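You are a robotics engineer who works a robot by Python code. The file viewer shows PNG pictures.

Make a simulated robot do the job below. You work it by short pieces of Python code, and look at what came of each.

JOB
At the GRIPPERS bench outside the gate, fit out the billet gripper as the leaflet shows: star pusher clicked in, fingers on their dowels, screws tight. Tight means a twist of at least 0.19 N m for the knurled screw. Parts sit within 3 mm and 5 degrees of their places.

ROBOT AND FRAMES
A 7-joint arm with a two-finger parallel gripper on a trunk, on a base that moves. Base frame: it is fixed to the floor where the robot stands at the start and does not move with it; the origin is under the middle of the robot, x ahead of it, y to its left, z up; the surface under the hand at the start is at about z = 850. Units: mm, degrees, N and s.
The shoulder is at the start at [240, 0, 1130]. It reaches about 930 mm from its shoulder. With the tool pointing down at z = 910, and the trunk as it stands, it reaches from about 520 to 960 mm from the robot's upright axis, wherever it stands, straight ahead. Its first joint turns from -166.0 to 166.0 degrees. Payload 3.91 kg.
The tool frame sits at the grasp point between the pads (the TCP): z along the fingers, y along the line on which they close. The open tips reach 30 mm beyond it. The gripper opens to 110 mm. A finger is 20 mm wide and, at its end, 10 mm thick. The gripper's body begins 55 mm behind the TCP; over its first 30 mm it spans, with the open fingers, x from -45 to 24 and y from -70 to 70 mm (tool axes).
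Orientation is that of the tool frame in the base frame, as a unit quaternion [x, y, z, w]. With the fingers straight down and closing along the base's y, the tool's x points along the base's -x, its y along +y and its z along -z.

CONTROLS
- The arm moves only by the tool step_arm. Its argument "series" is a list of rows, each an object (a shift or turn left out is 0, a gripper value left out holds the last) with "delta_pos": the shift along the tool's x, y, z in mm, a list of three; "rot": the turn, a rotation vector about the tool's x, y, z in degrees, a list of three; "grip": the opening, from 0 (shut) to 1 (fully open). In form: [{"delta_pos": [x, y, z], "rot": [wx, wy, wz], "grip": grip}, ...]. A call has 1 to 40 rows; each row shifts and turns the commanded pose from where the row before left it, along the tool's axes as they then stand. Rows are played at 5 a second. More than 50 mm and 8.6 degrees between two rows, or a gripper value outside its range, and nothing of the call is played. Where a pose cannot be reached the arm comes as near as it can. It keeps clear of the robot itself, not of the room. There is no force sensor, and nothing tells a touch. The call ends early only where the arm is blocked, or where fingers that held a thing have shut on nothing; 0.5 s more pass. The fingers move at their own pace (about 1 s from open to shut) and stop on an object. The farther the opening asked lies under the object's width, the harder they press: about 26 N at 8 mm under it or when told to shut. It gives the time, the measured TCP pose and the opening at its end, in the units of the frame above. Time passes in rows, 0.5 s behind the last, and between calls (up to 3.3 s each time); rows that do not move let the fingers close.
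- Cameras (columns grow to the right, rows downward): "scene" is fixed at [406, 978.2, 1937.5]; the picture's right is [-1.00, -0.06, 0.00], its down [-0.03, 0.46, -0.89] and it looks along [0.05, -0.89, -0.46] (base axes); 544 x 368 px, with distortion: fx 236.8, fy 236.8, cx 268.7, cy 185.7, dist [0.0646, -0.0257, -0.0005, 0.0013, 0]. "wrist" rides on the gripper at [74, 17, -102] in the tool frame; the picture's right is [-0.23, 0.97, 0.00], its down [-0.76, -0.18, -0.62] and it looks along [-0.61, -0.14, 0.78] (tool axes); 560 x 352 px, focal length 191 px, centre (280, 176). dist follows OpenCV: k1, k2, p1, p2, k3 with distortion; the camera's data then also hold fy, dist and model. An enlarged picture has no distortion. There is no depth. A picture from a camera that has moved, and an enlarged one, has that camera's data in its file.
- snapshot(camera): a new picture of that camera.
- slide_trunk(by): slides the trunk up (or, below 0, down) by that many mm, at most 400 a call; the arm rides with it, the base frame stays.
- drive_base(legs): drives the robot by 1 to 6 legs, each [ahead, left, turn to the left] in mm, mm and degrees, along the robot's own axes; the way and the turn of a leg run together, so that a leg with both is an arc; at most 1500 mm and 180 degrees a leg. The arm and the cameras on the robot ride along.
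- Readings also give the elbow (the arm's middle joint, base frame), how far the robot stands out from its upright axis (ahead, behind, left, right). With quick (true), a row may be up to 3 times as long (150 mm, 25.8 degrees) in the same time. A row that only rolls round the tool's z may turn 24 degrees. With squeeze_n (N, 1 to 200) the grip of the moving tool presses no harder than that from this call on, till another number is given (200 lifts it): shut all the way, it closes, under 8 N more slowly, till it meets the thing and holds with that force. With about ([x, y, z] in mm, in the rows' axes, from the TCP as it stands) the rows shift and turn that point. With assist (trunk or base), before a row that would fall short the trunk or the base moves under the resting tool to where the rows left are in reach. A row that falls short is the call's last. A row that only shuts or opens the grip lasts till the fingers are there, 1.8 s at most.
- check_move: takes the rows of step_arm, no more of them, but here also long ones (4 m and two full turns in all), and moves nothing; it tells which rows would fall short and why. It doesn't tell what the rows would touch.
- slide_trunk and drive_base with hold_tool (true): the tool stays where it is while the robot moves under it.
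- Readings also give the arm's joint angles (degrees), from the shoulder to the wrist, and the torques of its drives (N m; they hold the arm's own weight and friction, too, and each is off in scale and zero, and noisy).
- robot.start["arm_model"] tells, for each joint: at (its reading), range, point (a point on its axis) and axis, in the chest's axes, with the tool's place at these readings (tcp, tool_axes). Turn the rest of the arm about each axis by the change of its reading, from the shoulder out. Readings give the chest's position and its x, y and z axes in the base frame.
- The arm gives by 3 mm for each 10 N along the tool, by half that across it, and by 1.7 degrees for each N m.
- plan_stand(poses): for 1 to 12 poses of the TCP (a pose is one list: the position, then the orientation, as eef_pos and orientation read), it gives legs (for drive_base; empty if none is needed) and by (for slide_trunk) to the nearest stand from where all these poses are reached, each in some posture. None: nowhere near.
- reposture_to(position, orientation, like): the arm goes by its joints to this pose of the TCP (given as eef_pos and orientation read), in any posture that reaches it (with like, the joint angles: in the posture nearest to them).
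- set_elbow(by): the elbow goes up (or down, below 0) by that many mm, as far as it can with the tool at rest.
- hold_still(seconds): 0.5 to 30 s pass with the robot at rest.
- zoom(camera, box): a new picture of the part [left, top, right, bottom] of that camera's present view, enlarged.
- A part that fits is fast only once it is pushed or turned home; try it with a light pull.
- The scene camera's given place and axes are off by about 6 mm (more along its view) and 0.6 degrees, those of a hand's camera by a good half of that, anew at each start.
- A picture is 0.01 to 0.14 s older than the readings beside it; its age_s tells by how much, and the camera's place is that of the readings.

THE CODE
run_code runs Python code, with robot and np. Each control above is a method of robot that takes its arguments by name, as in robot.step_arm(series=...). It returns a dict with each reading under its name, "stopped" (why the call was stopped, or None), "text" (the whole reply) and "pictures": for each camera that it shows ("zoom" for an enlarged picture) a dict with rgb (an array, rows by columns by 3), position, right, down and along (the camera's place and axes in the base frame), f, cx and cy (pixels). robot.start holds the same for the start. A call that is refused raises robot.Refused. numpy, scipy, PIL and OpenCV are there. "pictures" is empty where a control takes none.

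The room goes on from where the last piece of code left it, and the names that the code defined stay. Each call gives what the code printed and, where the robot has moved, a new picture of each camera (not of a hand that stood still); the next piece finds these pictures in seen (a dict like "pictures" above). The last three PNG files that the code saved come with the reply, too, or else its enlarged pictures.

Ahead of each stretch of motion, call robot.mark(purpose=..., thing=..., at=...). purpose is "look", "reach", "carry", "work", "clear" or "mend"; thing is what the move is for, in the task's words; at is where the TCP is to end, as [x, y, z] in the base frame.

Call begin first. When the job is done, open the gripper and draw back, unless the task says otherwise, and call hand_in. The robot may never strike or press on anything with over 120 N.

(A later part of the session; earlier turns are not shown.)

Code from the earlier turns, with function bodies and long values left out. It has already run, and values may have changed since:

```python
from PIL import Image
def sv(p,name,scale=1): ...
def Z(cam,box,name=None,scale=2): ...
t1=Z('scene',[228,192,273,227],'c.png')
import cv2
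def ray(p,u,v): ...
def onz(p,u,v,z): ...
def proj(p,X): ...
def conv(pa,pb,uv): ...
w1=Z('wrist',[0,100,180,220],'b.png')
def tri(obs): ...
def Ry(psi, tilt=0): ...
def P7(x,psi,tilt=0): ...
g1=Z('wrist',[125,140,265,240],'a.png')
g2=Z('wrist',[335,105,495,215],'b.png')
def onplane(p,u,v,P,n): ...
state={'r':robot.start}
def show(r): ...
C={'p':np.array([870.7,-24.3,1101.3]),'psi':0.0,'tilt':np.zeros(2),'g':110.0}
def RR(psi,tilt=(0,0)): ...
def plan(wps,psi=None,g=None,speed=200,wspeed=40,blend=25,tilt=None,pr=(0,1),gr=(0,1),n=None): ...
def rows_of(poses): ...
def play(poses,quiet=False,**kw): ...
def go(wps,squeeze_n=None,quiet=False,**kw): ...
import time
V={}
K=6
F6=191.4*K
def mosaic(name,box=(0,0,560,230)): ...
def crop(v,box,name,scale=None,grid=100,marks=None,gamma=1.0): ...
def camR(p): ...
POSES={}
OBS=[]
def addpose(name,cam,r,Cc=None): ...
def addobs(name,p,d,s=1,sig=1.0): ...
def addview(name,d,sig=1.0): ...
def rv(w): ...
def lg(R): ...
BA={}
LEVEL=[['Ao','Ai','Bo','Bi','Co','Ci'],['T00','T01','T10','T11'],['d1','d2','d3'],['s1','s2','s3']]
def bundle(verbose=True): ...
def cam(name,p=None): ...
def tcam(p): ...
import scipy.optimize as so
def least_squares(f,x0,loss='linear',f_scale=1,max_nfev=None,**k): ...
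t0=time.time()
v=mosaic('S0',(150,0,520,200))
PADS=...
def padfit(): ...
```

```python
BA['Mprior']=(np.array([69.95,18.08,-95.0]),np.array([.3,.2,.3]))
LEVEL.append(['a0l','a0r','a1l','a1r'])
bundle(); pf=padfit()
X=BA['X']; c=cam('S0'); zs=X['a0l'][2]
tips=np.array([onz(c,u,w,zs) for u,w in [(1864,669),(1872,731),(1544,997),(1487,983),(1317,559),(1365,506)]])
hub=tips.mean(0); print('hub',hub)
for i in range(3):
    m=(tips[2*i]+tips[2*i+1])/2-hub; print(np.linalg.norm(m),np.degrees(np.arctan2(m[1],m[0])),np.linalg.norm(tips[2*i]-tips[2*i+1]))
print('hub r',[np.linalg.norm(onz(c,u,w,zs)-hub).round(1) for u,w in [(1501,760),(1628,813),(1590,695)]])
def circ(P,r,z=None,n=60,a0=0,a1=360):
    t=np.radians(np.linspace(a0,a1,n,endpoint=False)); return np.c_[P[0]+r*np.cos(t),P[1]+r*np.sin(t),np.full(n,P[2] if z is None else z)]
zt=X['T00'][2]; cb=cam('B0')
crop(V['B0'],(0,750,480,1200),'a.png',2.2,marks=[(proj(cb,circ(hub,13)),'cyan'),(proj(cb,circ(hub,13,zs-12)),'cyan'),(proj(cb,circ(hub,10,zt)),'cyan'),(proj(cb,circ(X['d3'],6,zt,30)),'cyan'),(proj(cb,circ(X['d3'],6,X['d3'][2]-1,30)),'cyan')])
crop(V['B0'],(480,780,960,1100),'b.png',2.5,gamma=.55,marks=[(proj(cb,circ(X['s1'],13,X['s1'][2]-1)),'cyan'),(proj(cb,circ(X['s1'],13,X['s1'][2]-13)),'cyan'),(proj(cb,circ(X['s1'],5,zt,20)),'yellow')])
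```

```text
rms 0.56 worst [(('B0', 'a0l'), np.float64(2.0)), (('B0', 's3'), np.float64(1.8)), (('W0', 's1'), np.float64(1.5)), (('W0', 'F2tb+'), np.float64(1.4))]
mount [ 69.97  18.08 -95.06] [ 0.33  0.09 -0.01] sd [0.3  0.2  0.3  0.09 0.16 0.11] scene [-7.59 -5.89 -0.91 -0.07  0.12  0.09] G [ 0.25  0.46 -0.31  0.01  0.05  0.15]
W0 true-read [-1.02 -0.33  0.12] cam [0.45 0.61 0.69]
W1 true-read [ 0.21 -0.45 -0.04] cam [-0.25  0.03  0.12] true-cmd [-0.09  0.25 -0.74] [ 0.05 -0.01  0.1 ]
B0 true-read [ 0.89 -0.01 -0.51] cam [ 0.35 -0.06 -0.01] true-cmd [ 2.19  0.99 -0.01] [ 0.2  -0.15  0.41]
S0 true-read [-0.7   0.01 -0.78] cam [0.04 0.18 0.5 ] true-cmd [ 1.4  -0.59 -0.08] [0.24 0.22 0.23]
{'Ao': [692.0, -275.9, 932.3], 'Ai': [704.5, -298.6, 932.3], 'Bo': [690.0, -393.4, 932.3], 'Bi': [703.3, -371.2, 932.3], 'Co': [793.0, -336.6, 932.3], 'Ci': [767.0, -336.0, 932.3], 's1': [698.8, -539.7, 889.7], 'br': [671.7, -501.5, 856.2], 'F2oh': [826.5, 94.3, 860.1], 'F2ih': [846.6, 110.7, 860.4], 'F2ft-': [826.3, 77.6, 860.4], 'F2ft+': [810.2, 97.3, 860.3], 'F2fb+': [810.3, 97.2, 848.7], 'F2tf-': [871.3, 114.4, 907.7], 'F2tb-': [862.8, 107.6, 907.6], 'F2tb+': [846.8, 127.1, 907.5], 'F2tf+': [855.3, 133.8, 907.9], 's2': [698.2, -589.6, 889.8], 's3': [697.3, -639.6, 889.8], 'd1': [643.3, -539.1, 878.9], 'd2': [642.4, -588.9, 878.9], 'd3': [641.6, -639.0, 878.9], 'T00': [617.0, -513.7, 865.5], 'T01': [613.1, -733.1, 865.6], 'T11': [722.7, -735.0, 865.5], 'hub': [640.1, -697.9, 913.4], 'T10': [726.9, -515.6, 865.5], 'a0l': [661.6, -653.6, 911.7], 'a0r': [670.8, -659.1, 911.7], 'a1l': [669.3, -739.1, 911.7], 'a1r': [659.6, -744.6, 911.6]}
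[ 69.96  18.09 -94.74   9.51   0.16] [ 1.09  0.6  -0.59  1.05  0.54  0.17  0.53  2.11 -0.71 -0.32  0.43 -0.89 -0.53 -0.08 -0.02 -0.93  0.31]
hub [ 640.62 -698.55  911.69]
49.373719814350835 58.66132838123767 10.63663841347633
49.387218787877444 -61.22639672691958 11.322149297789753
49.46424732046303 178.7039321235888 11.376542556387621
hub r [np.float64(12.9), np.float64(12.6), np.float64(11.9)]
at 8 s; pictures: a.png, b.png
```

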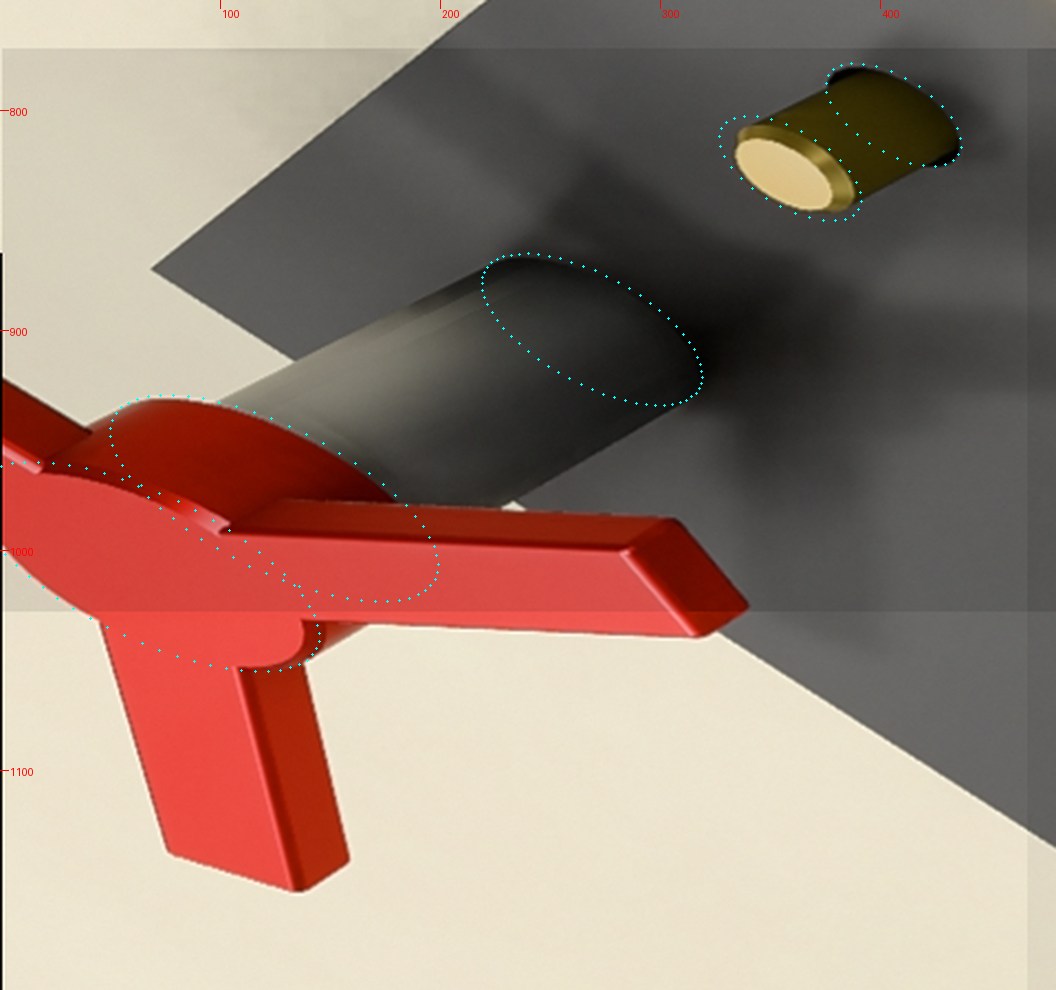

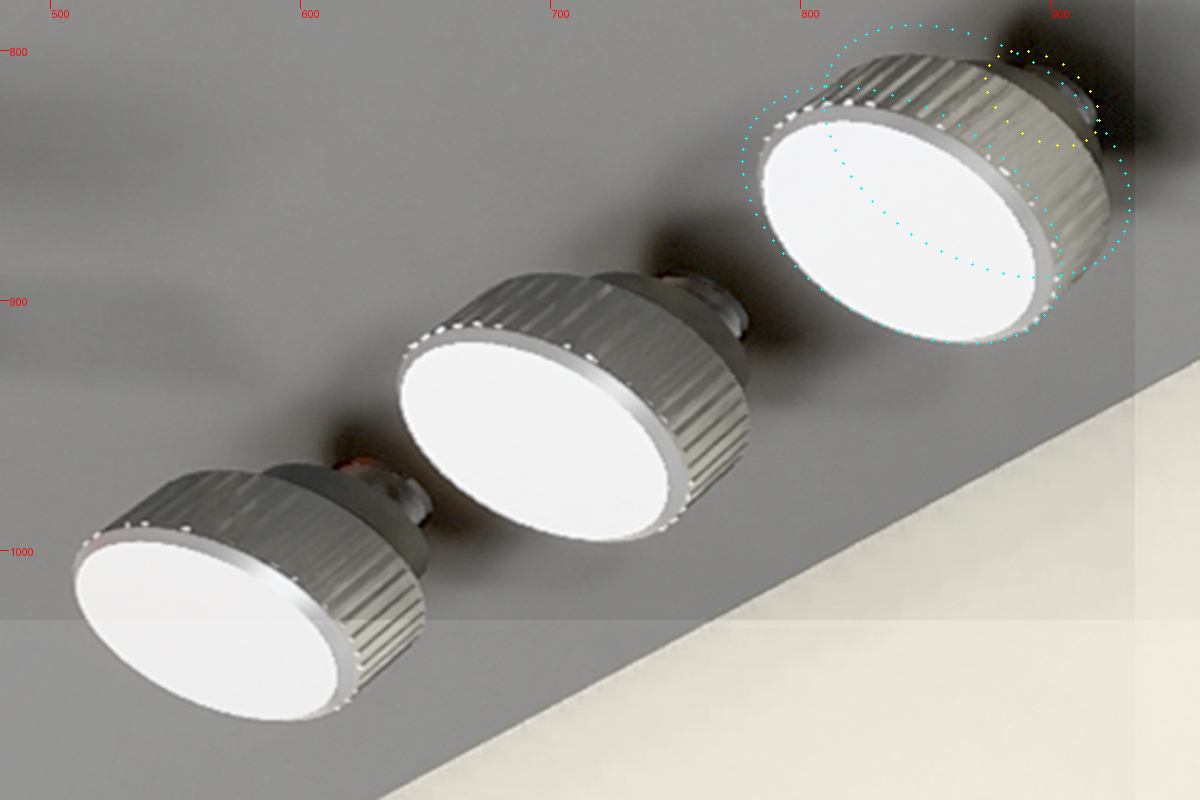

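```python
star0=hub.copy()
robot.mark(purpose='reach',thing='star pusher',at=[648.8,-682.2,927])
r=go([[648.8,-682.2,965],[648.8,-682.2,927]],psi=-31.5,g=76,speed=100)
v=mosaic('S1',(190,0,460,190))
crop(v,(1140,0,2760,1140),'a.png',.75)
```

```text
t 9.2 pos [646.9, -681.1, 925.8] ypr [-31.32  -0.33   0.09] w 75.7 stop None 
   q [40.6, 95.2, 97.9, 65.3, 82.2, 84.9, 106.1] tau [1.46, 17.08, -3.44, -2.39, 0.12, -0.1, 0.36] elbow [707.7, -325.7, 1162.1] chest [355.8, -65.4, 1130.7]
   cmd [ 648.8 -682.2  927. ] -31.5 err [-1.9  1.1 -1.2]
S1 12 tiles 7.1 s 1147.8 -519.6 268.0
at 9 s; pictures: scene, wrist, a.png
```

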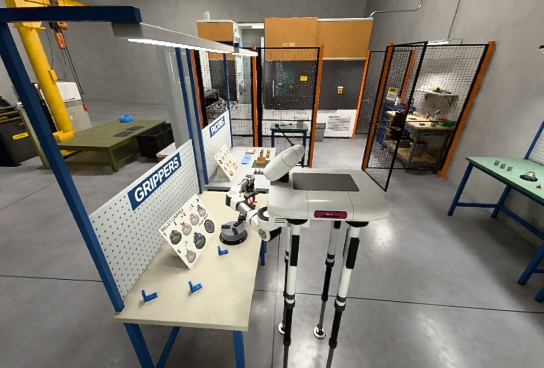

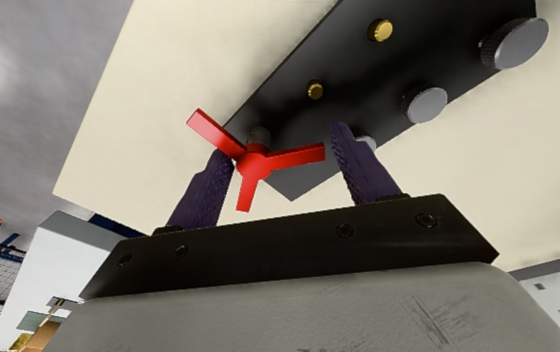

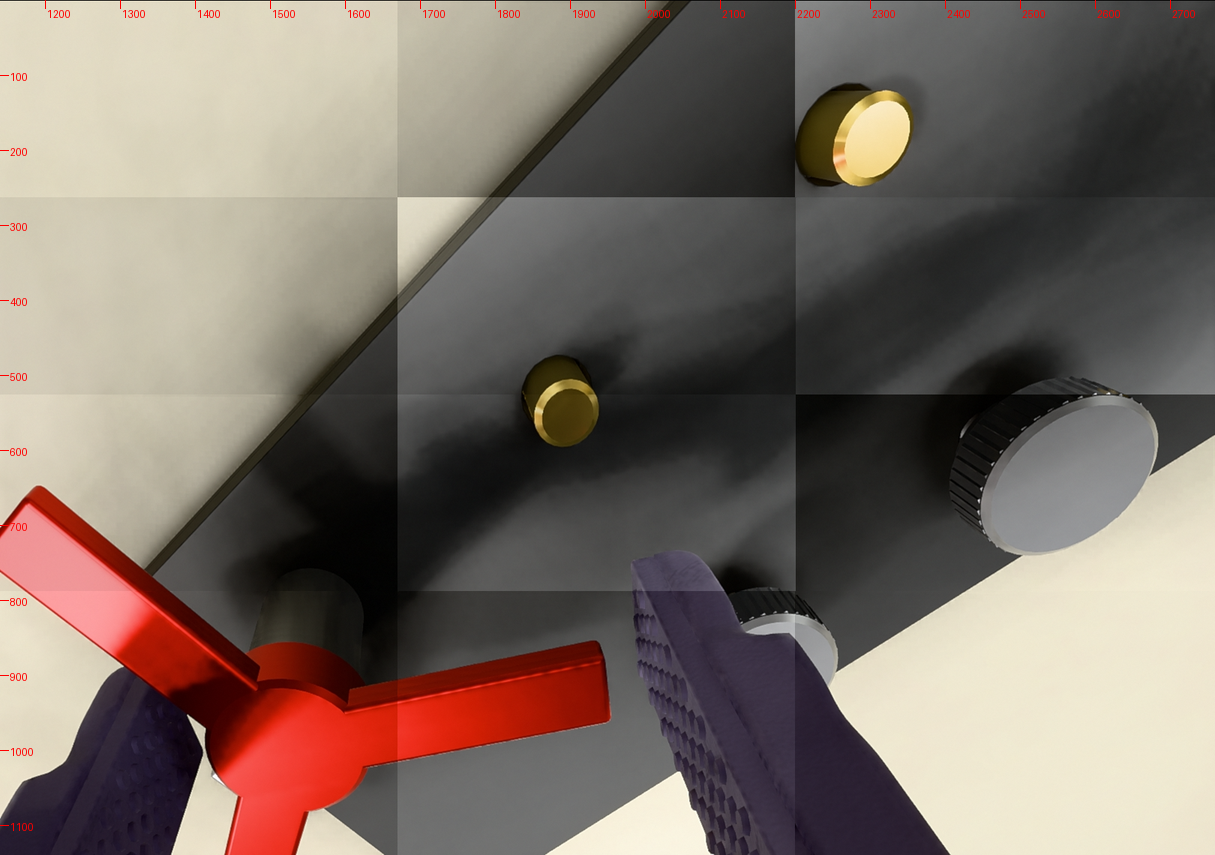

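```python
from scipy import ndimage as ndi
def ortho(c,P,half,res=.1):
    n=int(round(half/res)); g=np.arange(-n,n+1)*res
    Xg,Yg=np.meshgrid(P[0]+g,P[1]+g); uv=proj(c,np.stack([Xg,Yg,np.full_like(Xg,P[2])],-1))-.5
    return cv2.remap(np.asarray(c['rgb']).astype('uint8'),uv[...,0].astype('f4'),uv[...,1].astype('f4'),cv2.INTER_CUBIC),n
def fitcirc(c,P,r,search=3.,dr=.3,arc=(0,360),pol=0):
    res=.1; im,n=ortho(c,P,r+search+dr+1.5,res); g=np.log(im.astype('f4').mean(2)+12)
    gx=ndi.gaussian_filter(g,1.2,order=(0,1)); gy=ndi.gaussian_filter(g,1.2,order=(1,0))
    t=np.radians(np.linspace(*arc,90,endpoint=False)); ct,st=np.cos(t),np.sin(t)
    def sc(dx,dy,rr,order=0):
        xx=n+(np.asarray(dx)[...,None]+np.asarray(rr)[...,None]*ct)/res; yy=n+(np.asarray(dy)[...,None]+np.asarray(rr)[...,None]*st)/res
        a=ndi.map_coordinates(gx,[yy,xx],order=order); b=ndi.map_coordinates(gy,[yy,xx],order=order)
        rad=a*ct+b*st; tan=np.abs(-a*st+b*ct); rad=np.abs(rad) if pol==0 else pol*rad
        return np.sqrt(np.maximum(rad-tan,0)+1e-4).mean(-1)
    gg=np.arange(-search,search+.01,.12); A,B,Rr=np.meshgrid(gg,gg,np.arange(r-dr,r+dr+.01,.1),indexing='ij')
    S=sc(A,B,Rr); i=np.unravel_index(S.argmax(),S.shape); x0=np.array([A[i],B[i],Rr[i]])
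    o=so.minimize(lambda x:-sc(x[0],x[1],x[2],1),x0,method='Nelder-Mead',options=dict(xatol=.005,fatol=1e-6,initial_simplex=np.vstack([x0,x0+.07*np.eye(3)])))
    Q=np.array([P[0]+o.x[0],P[1]+o.x[1],P[2]]); return Q,o.x[2],-o.fun
def prep(name):
    v=V[name]; addpose(name,v,v['r'],v['C']); q=POSES[name]
    if name not in BA['T']:
        R=q['cR']@BA['Mg'][1].T; BA['T'][name]=((2*(q['cp']-R@BA['Mg'][0])+q['ep']+v['C']['p'])/4,R)
def auto(name,rad,search=3.,dr=.3,sig=.5,p=None,pr=True):
    if p is None: prep(name)
    c=cam(name,p); mk=[]
    for k,r in rad.items():
        Q,rr,s=fitcirc(c,BA['X'][k],r,search,dr)
        if pr: print(name,k,(Q-BA['X'][k])[:2],round(rr,2),round(s,2))
        addobs(name,c,{k:proj(c,Q)},1,sig); mk.append((proj(c,circ(Q,rr,n=24)),'cyan'))
    return mk
mk=auto('S1',dict(d2=4,d3=4,s2=10))
auto('S0',dict(d2=4,d3=4,s1=10,s2=10,s3=10),1); auto('B0',dict(d1=4,d2=4,d3=4,s1=10,s2=10,s3=10,Ao=5,Bo=5,Co=5,Ai=6,Bi=6,Ci=6),1,.5)
auto('W0',dict(Ao=5,Bo=5,Co=5,Ai=6,Bi=6,Ci=6),1,.5,p=w1)
addobs('S1',V['S1'],dict(a0l=(1140+602/.75,652/.75),a0r=(1140+610/.75,720/.75)),1,2.5)
bundle()
def totool(name,P): p,R=BA['T'][name]; return (np.asarray(P)-p)@R
def toworld(name,P): p,R=BA['T'][name]; return np.asarray(P)@R.T+p
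X=BA['X']; c=cam('S0'); zs=X['a0l'][2]
tips=np.array([onz(c,u,w,zs) for u,w in [(1864,669),(1872,731),(1544,997),(1487,983),(1317,559),(1365,506)]]); hub=tips.mean(0)
print('star in tool',totool('S1',hub),totool('S1',tips[:2].mean(0)))
c=cam('S1'); crop(V['S1'],(1140,0,2760,1140),'a.png',.75,marks=mk+[(proj(c,circ(hub,12.5)),'cyan'),(proj(c,tips),'cyan'),(proj(c,circ(hub,10,X['T00'][2])),'cyan')])
```

```text
S1 d2 [0.27 0.47] 4.03 0.38
S1 d3 [0.26 0.35] 3.97 0.37
S1 s2 [-1.64 -1.  ] 10.26 0.13
S0 d2 [ 0.32 -0.01] 3.96 0.35
S0 d3 [0.28 0.19] 3.97 0.29
S0 s1 [ 0.87 -0.07] 11.19 0.21
S0 s2 [ 0.8  -0.42] 11.26 0.27
S0 s3 [ 0.4  -0.28] 11.0 0.23
B0 d1 [0.18 0.09] 4.11 0.36
B0 d2 [0.15 0.02] 4.11 0.37
B0 d3 [0.12 0.09] 4.11 0.41
B0 s1 [ 0.65 -0.64] 11.15 0.39
B0 s2 [ 0.4  -0.72] 11.18 0.4
B0 s3 [ 0.41 -0.61] 11.12 0.33
B0 Ao [ 0.09 -0.07] 4.33 0.68
B0 Bo [0.07 0.04] 4.29 0.65
B0 Co [0.09 0.01] 4.48 0.37
B0 Ai [ 0.13 -0.02] 5.52 0.67
B0 Bi [0.11 0.03] 5.51 0.62
B0 Ci [-0.23  0.03] 5.52 0.48
W0 Ao [ 0.65 -0.46] 4.23 0.28
W0 Bo [ 0.58 -0.85] 4.17 0.25
W0 Co [ 0.95 -0.45] 4.37 0.2
W0 Ai [ 0.69 -0.43] 5.33 0.28
W0 Bi [ 0.84 -0.86] 5.42 0.26
W0 Ci [ 1.   -0.71] 5.62 0.23
rms 1.64 worst [(('S0', 'd2'), np.float64(8.1)), (('S0', 's2'), np.float64(6.7)), (('S1', 's2'), np.float64(6.0)), (('S1', 'd2'), np.float64(4.4))]
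mount [ 69.94  18.08 -95.06] [ 0.25 -0.06 -0.02] sd [0.3  0.2  0.3  0.08 0.14 0.1 ] scene [-7.67 -5.28 -0.82 -0.06  0.07  0.08] G [ 0.22  0.54 -0.44  0.01  0.05  0.06]
W0 true-read [-1.27 -0.36 -0.19] cam [0.27 0.58 0.44]
W1 true-read [ 0.18 -0.49 -0.1 ] cam [-0.24  0.06  0.09] true-cmd [-0.12  0.21 -0.8 ] [0.05 0.01 0.07]
B0 true-read [ 1.09  0.4  -0.79] cam [ 0.71  0.42 -0.2 ] true-cmd [ 2.39  1.4  -0.29] [ 0.18 -0.07  0.39]
S0 true-read [-0.79  0.15 -1.34] cam [ 0.11  0.46 -0.04] true-cmd [ 1.31 -0.45 -0.64] [0.17 0.29 0.21]
S1 true-read [ 0.43 -0.46  1.33] cam [-0.56 -0.93  1.03] true-cmd [-1.47  0.64  0.13] [-0.05 -0.43  0.17]
{'s1': [700.1, -539.8, 889.2], 'br': [672.5, -501.8, 854.7], 'F2oh': [827.5, 94.9, 859.9], 'F2ih': [847.5, 111.3, 860.3], 'F2ft-': [827.2, 78.1, 860.1], 'F2ft+': [811.1, 97.8, 860.1], 'F2fb+': [811.2, 97.8, 848.5], 'F2tf-': [872.1, 114.9, 907.6], 'F2tb-': [863.6, 108.1, 907.6], 'F2tb+': [847.7, 127.6, 907.4], 'F2tf+': [856.2, 134.4, 907.8], 'Ao': [692.8, -275.5, 932.1], 'Ai': [705.3, -298.1, 932.1], 'Bo': [690.7, -392.9, 932.1], 'Bi': [704.0, -370.6, 932.1], 'Co': [793.9, -336.1, 932.1], 'Ci': [767.6, -335.5, 932.1], 's2': [699.2, -590.3, 888.9], 's3': [698.3, -640.0, 889.1], 'd1': [644.2, -538.5, 878.5], 'd2': [643.5, -588.5, 878.6], 'd3': [642.5, -639.0, 878.4], 'T00': [617.6, -513.5, 864.7], 'T01': [613.6, -733.4, 864.7], 'T11': [723.5, -735.4, 864.7], 'hub': [640.6, -698.1, 912.5], 'T10': [727.7, -515.5, 864.7], 'a0l': [662.1, -653.7, 910.9], 'a0r': [671.5, -659.3, 910.9], 'a1l': [669.9, -739.4, 910.9], 'a1r': [660.1, -744.9, 910.9]}
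star in tool [ -3.48 -17.93  16.2 ] [-3.48 31.55 16.35]
at 9 s; pictures: a.png
```

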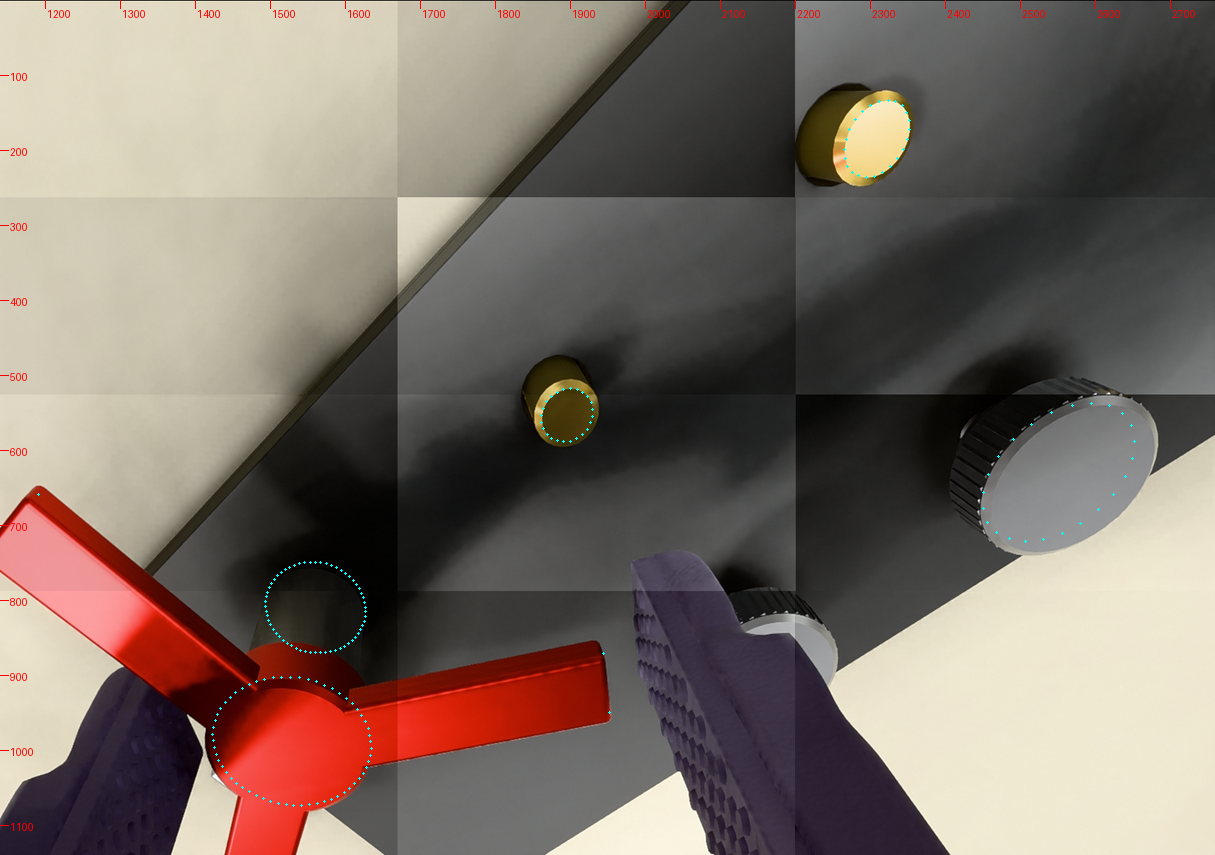

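```python
from PIL import ImageDraw
def oview(c,P,half,res=.1,circles=(),gamma=1):
    im,n=ortho(c,P,half,res)
    if gamma!=1: im=(255*(im/255.)**gamma).astype('uint8')
    im=Image.fromarray(im); d=ImageDraw.Draw(im)
    for Q,r,col in circles:
        for q in circ(Q,r,n=24):
            x,y=n+(q[0]-P[0])/res,n+(q[1]-P[1])/res; d.ellipse([x-1,y-1,x+1,y+1],fill=col)
    return np.array(im)
def tile(ims,nc):
    h=max(i.shape[0] for i in ims); w=max(i.shape[1] for i in ims); nr=-(-len(ims)//nc); o=np.zeros((nr*h,nc*w,3),np.uint8)
    for k,i in enumerate(ims): o[k//nc*h:k//nc*h+i.shape[0],k%nc*w:k%nc*w+i.shape[1]]=i
    return Image.fromarray(o)
tile([oview(cam(n),X[k],15,.08,[(X[k],11,'red')]) for n,k in [('S1','s2'),('S0','s2'),('S0','s1'),('B0','s2'),('B0','s1'),('S0','s3')]],3).save('a.png')
```

```text
at 9 s; pictures: a.png
```

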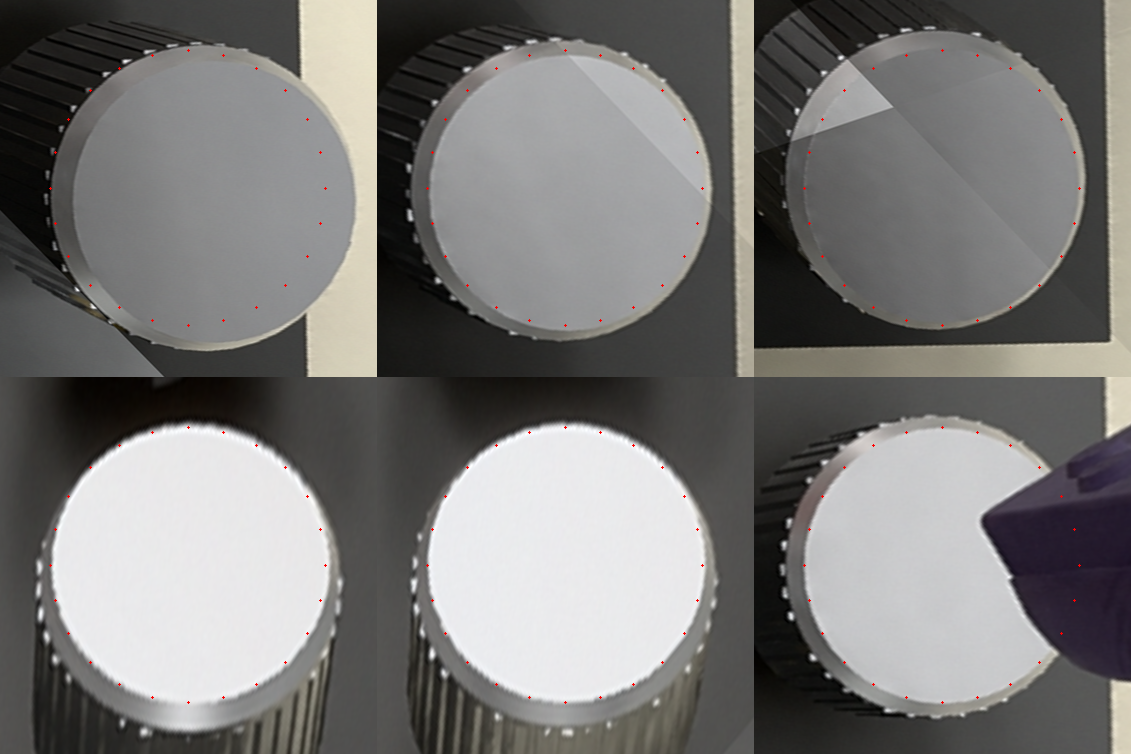

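```python
for n,k,d in [('S1','s2',(2.08,.88)),('S0','s2',(.28,.4)),('S0','s1',(0,-.32)),('S0','s3',(.08,.16))]:
    c=cam(n); addobs(n,c,{k:proj(c,X[k]+[d[0],d[1],0])},1,.7)
def mosaic(name,box=(0,0,560,230)):
    t0=time.time(); acc=np.zeros((352*K,560*K,3),'f4'); ws=np.zeros((352*K,560*K,1),'f4')
    tw,th=93.3333,58.6667; ov=7
    box=(max(0,box[0]),max(0,box[1]),min(560,box[2]),min(352,box[3]))
    nx=max(1,int(np.ceil((box[2]-box[0]-ov)/(tw-ov)))); ny=max(1,int(np.ceil((box[3]-box[1]-ov)/(th-ov))))
    for y in np.linspace(box[1],max(box[1],box[3]-th),ny):
        for x in np.linspace(box[0],max(box[0],box[2]-tw),nx):
            p=robot.zoom(camera='wrist',box=[float(x),float(y),float(min(560,x+tw)),float(y+th)])['pictures']['zoom']
            s=F6/p['f']; M=np.float32([[s,0,280*K-s*p['cx']+0.5*s-0.5],[0,s,176*K-s*p['cy']+0.5*s-0.5]])
            im=np.asarray(p['rgb']).astype('uint8')
            x0,y0=max(0,int(np.ceil(M[0,2]))),max(0,int(np.ceil(M[1,2]))); x1=min(560*K,int(M[0,2]+s*(im.shape[1]-1))+1); y1=min(352*K,int(M[1,2]+s*(im.shape[0]-1))+1)
            M[0,2]-=x0; M[1,2]-=y0
            t=cv2.warpAffine(im,M,(x1-x0,y1-y0),flags=cv2.INTER_CUBIC,borderMode=cv2.BORDER_REPLICATE)
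            wx=np.minimum(np.arange(x1-x0),np.arange(x1-x0)[::-1])+.5; wy=np.minimum(np.arange(y1-y0),np.arange(y1-y0)[::-1])+.5; w=np.outer(wy,wx)[...,None]
            acc[y0:y1,x0:x1]+=t*w; ws[y0:y1,x0:x1]+=w
    v={k:np.array(p[k]) for k in ('position','right','down','along')}
    v.update(rgb=(acc/np.maximum(ws,1e-6)).astype('uint8'),f=F6,cx=280.*K,cy=176.*K,C=dict(C),r={k:x for k,x in state['r'].items() if k!='pictures'},name=name,box=[b*K for b in box])
    V[name]=v; return v
mosaic('S1',(170,0,560,220))
crop(V['S1'],(1080,600,2080,1320),'a.png',1); crop(V['S1'],(2760,0,3360,500),'b.png',1)
bundle(False)
```

```text
rms 0.73 worst [(('W0', 's1'), np.float64(3.9)), (('S1', 'a0l'), np.float64(3.3)), (('S0', 'a0l'), np.float64(1.9)), (('W0', 'F2tb+'), np.float64(1.4))]
mount [ 69.98  18.08 -95.06] [ 0.33  0.04 -0.03] sd [0.3  0.2  0.3  0.08 0.14 0.1 ] scene [-7.34 -5.3  -0.73 -0.08  0.13  0.09] G [ 0.19  0.5  -0.21  0.05  0.05  0.05]
at 9 s; pictures: a.png, b.png
```

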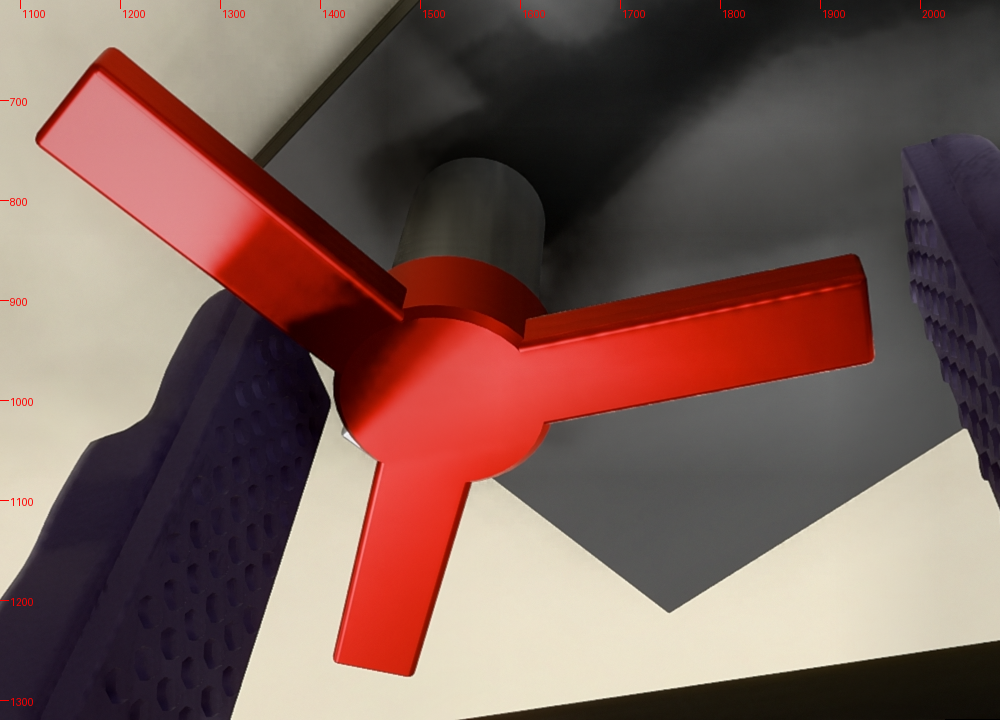

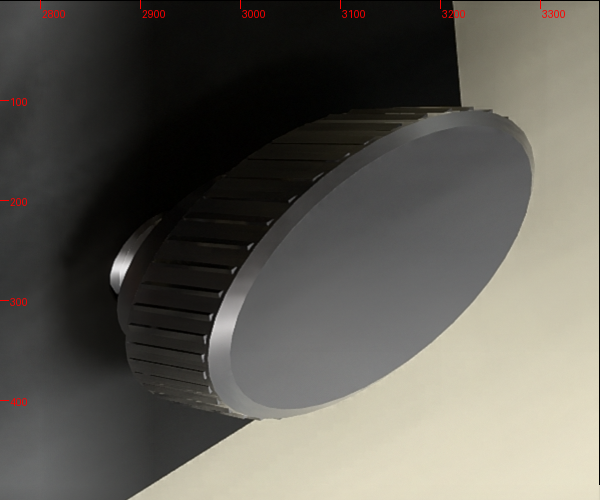

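```python
addobs('S1',V['S1'],dict(a0l=(1945,880),a0r=(1954,961),a1l=(1493,1276),a1r=(1413,1262),a2l=(1115,741),a2r=(1177,666)),1,1.5)
addobs('S1',V['S1'],dict(T11=(1749,1212)),1,1)
addobs('S0',V['S0'],dict(a0l=(1865,666)),1,1.5)
OBS[:]=[o for o in OBS if o[1]!='hub' and o[:2]!=('W0','s1')]
LEVEL[-1]=['a0l','a0r','a1l','a1r','a2l','a2r']
bundle(); X=BA['X']
hub=np.mean([X[k] for k in LEVEL[-1]],0); print(hub,'in tool',totool('S1',hub),totool('S1',(X['a0l']+X['a0r'])/2))
```

```text
rms 0.48 worst [(('W0', 'F2tb+'), np.float64(1.3)), (('S0', 's2'), np.float64(1.3)), (('B0', 'a0l'), np.float64(1.2)), (('B0', 'a1r'), np.float64(1.1))]
mount [ 69.99  18.07 -95.06] [ 0.3   0.02 -0.02] sd [0.3  0.2  0.3  0.08 0.13 0.1 ] scene [-7.26 -3.62 -1.97 -0.14  0.1   0.06] G [ 0.22  0.49 -0.25  0.04  0.05  0.05]
W0 true-read [-1.3  -0.25 -0.06] cam [0.26 0.67 0.58]
W1 true-read [ 0.23 -0.47 -0.03] cam [-0.2   0.07  0.14] true-cmd [-0.07  0.23 -0.73] [ 0.06 -0.01  0.06]
B0 true-read [ 0.78 -0.16 -0.43] cam [ 0.34 -0.08  0.08] true-cmd [2.08 0.84 0.07] [ 0.17 -0.13  0.36]
S0 true-read [-0.94  0.22 -0.61] cam [-0.09  0.34  0.74] true-cmd [ 1.16 -0.38  0.09] [0.28 0.25 0.22]
S1 true-read [ 0.76 -0.   -0.01] cam [-0.05 -0.38 -0.27] true-cmd [-1.14  1.1  -1.21] [-0.14 -0.3   0.24]
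{'br': [671.8, -503.4, 853.9], 'F2oh': [827.1, 94.8, 859.5], 'F2ih': [847.2, 111.2, 859.9], 'F2ft-': [826.9, 78.0, 859.8], 'F2ft+': [810.7, 97.7, 859.8], 'F2fb+': [810.8, 97.7, 848.1], 'F2tf-': [871.9, 114.8, 907.2], 'F2tb-': [863.3, 108.0, 907.2], 'F2tb+': [847.3, 127.6, 907.1], 'F2tf+': [855.9, 134.3, 907.4], 'Ao': [692.3, -276.0, 931.7], 'Ai': [704.9, -298.7, 931.7], 'Bo': [690.2, -393.8, 931.7], 'Bi': [703.6, -371.5, 931.7], 'Co': [793.8, -336.8, 931.7], 'Ci': [767.3, -336.2, 931.7], 's1': [699.5, -540.0, 890.4], 's2': [698.6, -589.9, 890.4], 's3': [697.6, -639.5, 890.5], 'd1': [643.5, -538.7, 879.4], 'd2': [642.7, -588.7, 879.4], 'd3': [641.7, -638.6, 879.4], 'T00': [617.2, -513.4, 866.1], 'T01': [613.1, -732.7, 866.1], 'T11': [722.6, -734.6, 866.1], 'T10': [726.8, -515.4, 866.1], 'a0r': [670.7, -658.8, 912.1], 'a1l': [669.2, -738.6, 912.1], 'a1r': [659.4, -744.2, 912.1], 'a2l': [590.9, -702.8, 912.1], 'a2r': [591.4, -691.5, 912.1], 'a0l': [661.3, -653.1, 912.1]}
[ 640.49 -698.16  912.12] in tool [ -2.64 -18.31  13.68] [-2.57 31.05 13.71]
at 9 s; pictures: none, as the robot has not moved
```

```python
def locate(name,pts=None,rad=None,search=3.,sig=1.,pr=True):
    """tool pose of one view against the known points"""
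    prep(name); q=POSES[name]
    if pts: addobs(name,V[name],pts,1,sig)
    if rad: auto(name,rad,search,pr=pr)
    ob=[o for o in OBS if o[0]==name and o[1] in BA['X']]
    Xs=np.array([BA['X'][o[1]] for o in ob]); uv=np.array([o[2:4] for o in ob]); sg=np.array([o[4] for o in ob]); Mt,Mg=BA['Mt'],BA['Mg']
    def res(x):
        p,R=q['ep']+x[:3],rv(x[3:])@q['eR']; Y=(Xs-(p+R@Mt[0]))@(R@Mt[1])
        return np.r_[((Y[:,:2]/Y[:,2:]-uv)/sg[:,None]).ravel(),x[:3]/.9,x[3:]/.15,(p+R@Mg[0]-q['cp'])/.5,lg(R@Mg[1]@q['cR'].T)/.08]
    s=least_squares(res,np.zeros(6),loss='soft_l1',f_scale=2); p,R=q['ep']+s.x[:3],rv(s.x[3:])@q['eR']; BA['T'][name]=(p,R)
    e=np.linalg.norm(s.fun[:2*len(ob)].reshape(-1,2),axis=1)
    print(name,'true',p,'true-cmd',p-q['C']['p'],lg(R@RR(q['C']['psi'],q['C']['tilt']).T),'true-camread',p+R@Mg[0]-q['cp'],lg(R@Mg[1]@q['cR'].T),'res',{o[1]:round(float(x),1) for o,x in zip(ob,e)})
    return p,R
r=go([C['p']+[2.2,-1.35,0]],g=69,n=2)
mosaic('S2',(170,0,450,220)); locate('S2',rad=dict(d2=4,d3=4))
c=cam('S2'); crop(V['S2'],(1080,600,2080,1320),'a.png',1,marks=[(proj(c,[X[k] for k in LEVEL[-1]+['T11']]),'cyan')]); print(totool('S2',hub))
```

```text
t 10.0 pos [651.3, -681.9, 926.5] ypr [-31.32  -0.33   0.09] w 68.7 stop None 
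   q [40.9, 95.1, 97.9, 64.3, 82.2, 85.0, 106.8] tau [1.72, 16.95, -3.38, -2.36, 0.11, -0.08, 0.39] elbow [706.8, -325.0, 1155.0] chest [355.8, -65.5, 1130.7]
   cmd [ 651.   -683.55  927.  ] -31.5 err [ 0.3   1.65 -0.5 ]
S2 d2 [0.6  0.82] 4.04 0.42
S2 d3 [0.5  0.58] 3.97 0.35
S2 true [ 650.97 -683.01  925.8 ] true-cmd [-0.03  0.54 -1.2 ] [-0.1  -0.27  0.18] true-camread [-0.43 -0.71 -0.19] [-0.07  0.02  0.04] res {'d2': 0.5, 'd3': 0.4}
[  1.15 -18.41  13.66]
at 10 s; pictures: scene, wrist, a.png
```

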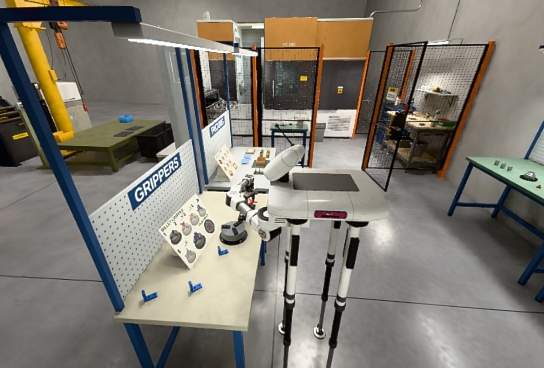

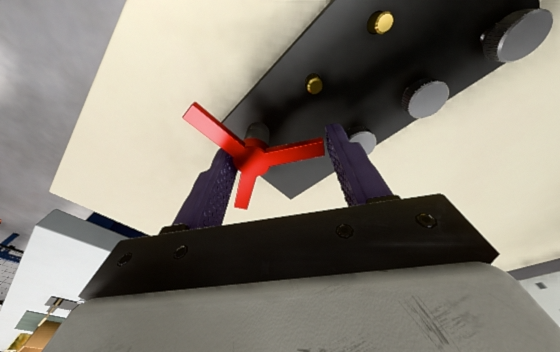

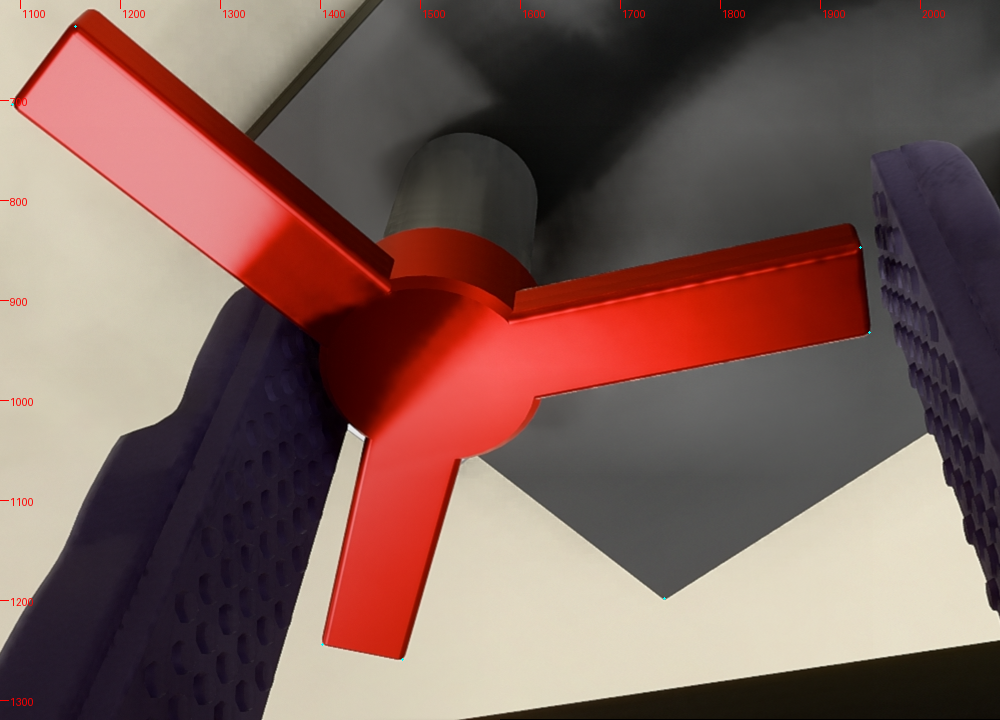

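```python
def grip(g,**kw): return play([(C['p'].copy(),C['psi'],C['tilt'],g)],**kw)
robot.mark(purpose='reach',thing='star pusher',at=C['p'].tolist())
r=grip(0)
mosaic('S3',(170,0,450,220)); locate('S3',rad=dict(d2=4,d3=4))
c=cam('S3'); crop(V['S3'],(1080,600,2080,1320),'a.png',1,marks=[(proj(c,[X[k] for k in LEVEL[-1]+['T11']]),'cyan')]); print(totool('S3',hub))
```

```text
t 11.3 pos [651.1, -681.9, 926.5] ypr [-31.32  -0.33   0.09] w 62.4 stop None 
   q [40.9, 95.1, 97.9, 64.4, 82.2, 85.0, 106.8] tau [1.24, 17.36, -3.29, -2.37, 0.11, -0.07, 0.32] elbow [706.8, -325.0, 1155.0] chest [355.8, -65.4, 1130.7]
   cmd [ 651.   -683.55  927.  ] -31.5 err [ 0.1   1.65 -0.5 ]
S3 d2 [0.61 0.82] 4.04 0.41
S3 d3 [0.51 0.59] 3.97 0.34
S3 true [ 650.81 -683.05  925.78] true-cmd [-0.19  0.5  -1.22] [-0.11 -0.29  0.17] true-camread [-0.4  -0.72 -0.14] [-0.07  0.02  0.04] res {'d2': 0.5, 'd3': 0.4}
[  1.03 -18.3   13.64]
at 11 s; pictures: scene, wrist, a.png
```

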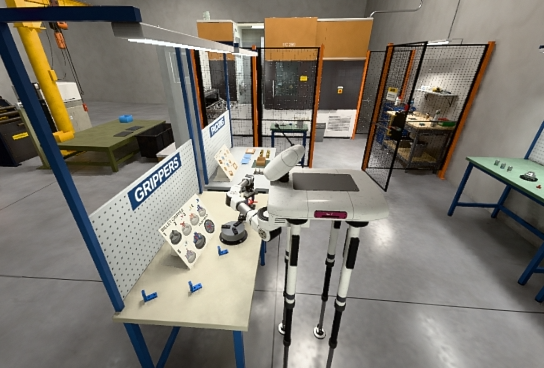

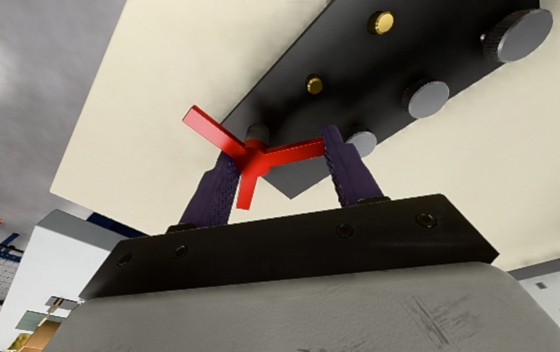

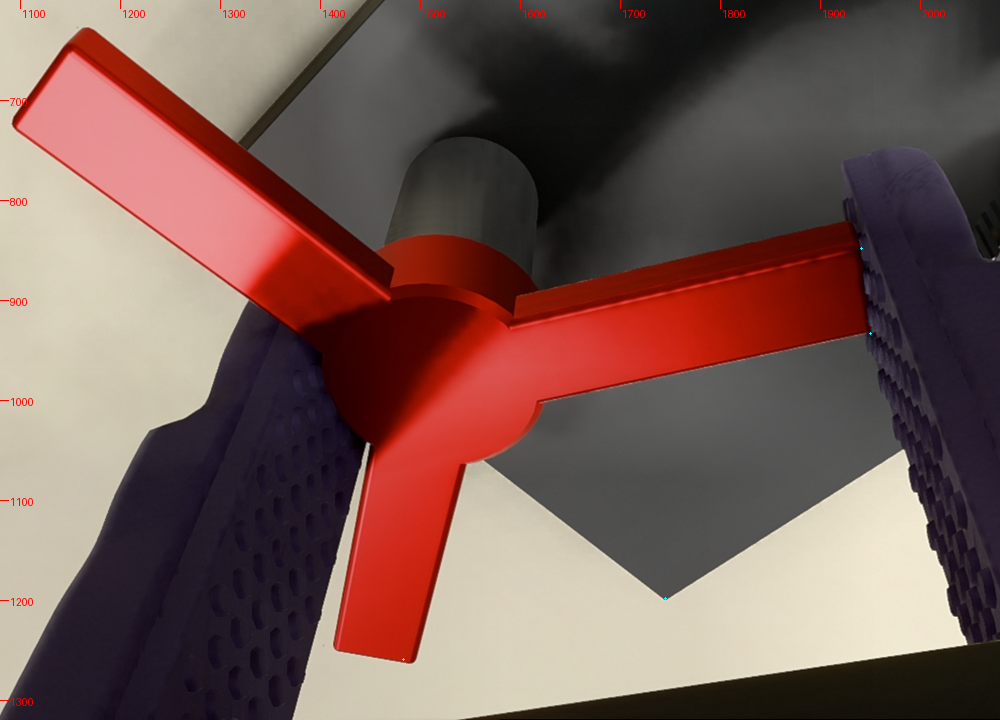

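```python
HO=dict(Ao=4.4,Bo=4.4,Co=4.4,Ai=5.5,Bi=5.5,Ci=5.5)
robot.mark(purpose='carry',thing='star pusher',at=[734.5,-320.3,1010])
p0=C['p'].copy()
r=go([p0+[0,0,70],[700,-470,1040],[734.5,-320.3,1040],[734.5,-320.3,1010]],psi=-31.5,speed=170,blend=35)
mosaic('P0',(170,0,450,220)); prep('P0')
c=cam('P0'); crop(V['P0'],(1020,0,2400,1320),'a.png',.8,marks=[(proj(c,[X[k] for k in HO]),'cyan')]); crop(V['P0'],(1380,540,1740,940),'b.png',2.5,gamma=.7)
sp=Z('scene',[212,205,256,243],'c.png')
```

```text
t 15.5 pos [734.6, -319.1, 1010.0] ypr [-31.21   0.14   0.08] w 62.3 stop None 
   q [-22.4, 102.8, 82.0, 126.5, 74.9, 88.7, 106.6] tau [1.45, 9.95, -3.57, -3.03, 0.04, -0.17, 0.31] elbow [791.8, 36.4, 1214.6] chest [356.6, -64.7, 1129.6]
   cmd [ 734.5 -320.3 1010. ] -31.5 err [0.1 1.2 0. ]
at 15 s; pictures: scene, wrist, a.png, b.png, c.png
```

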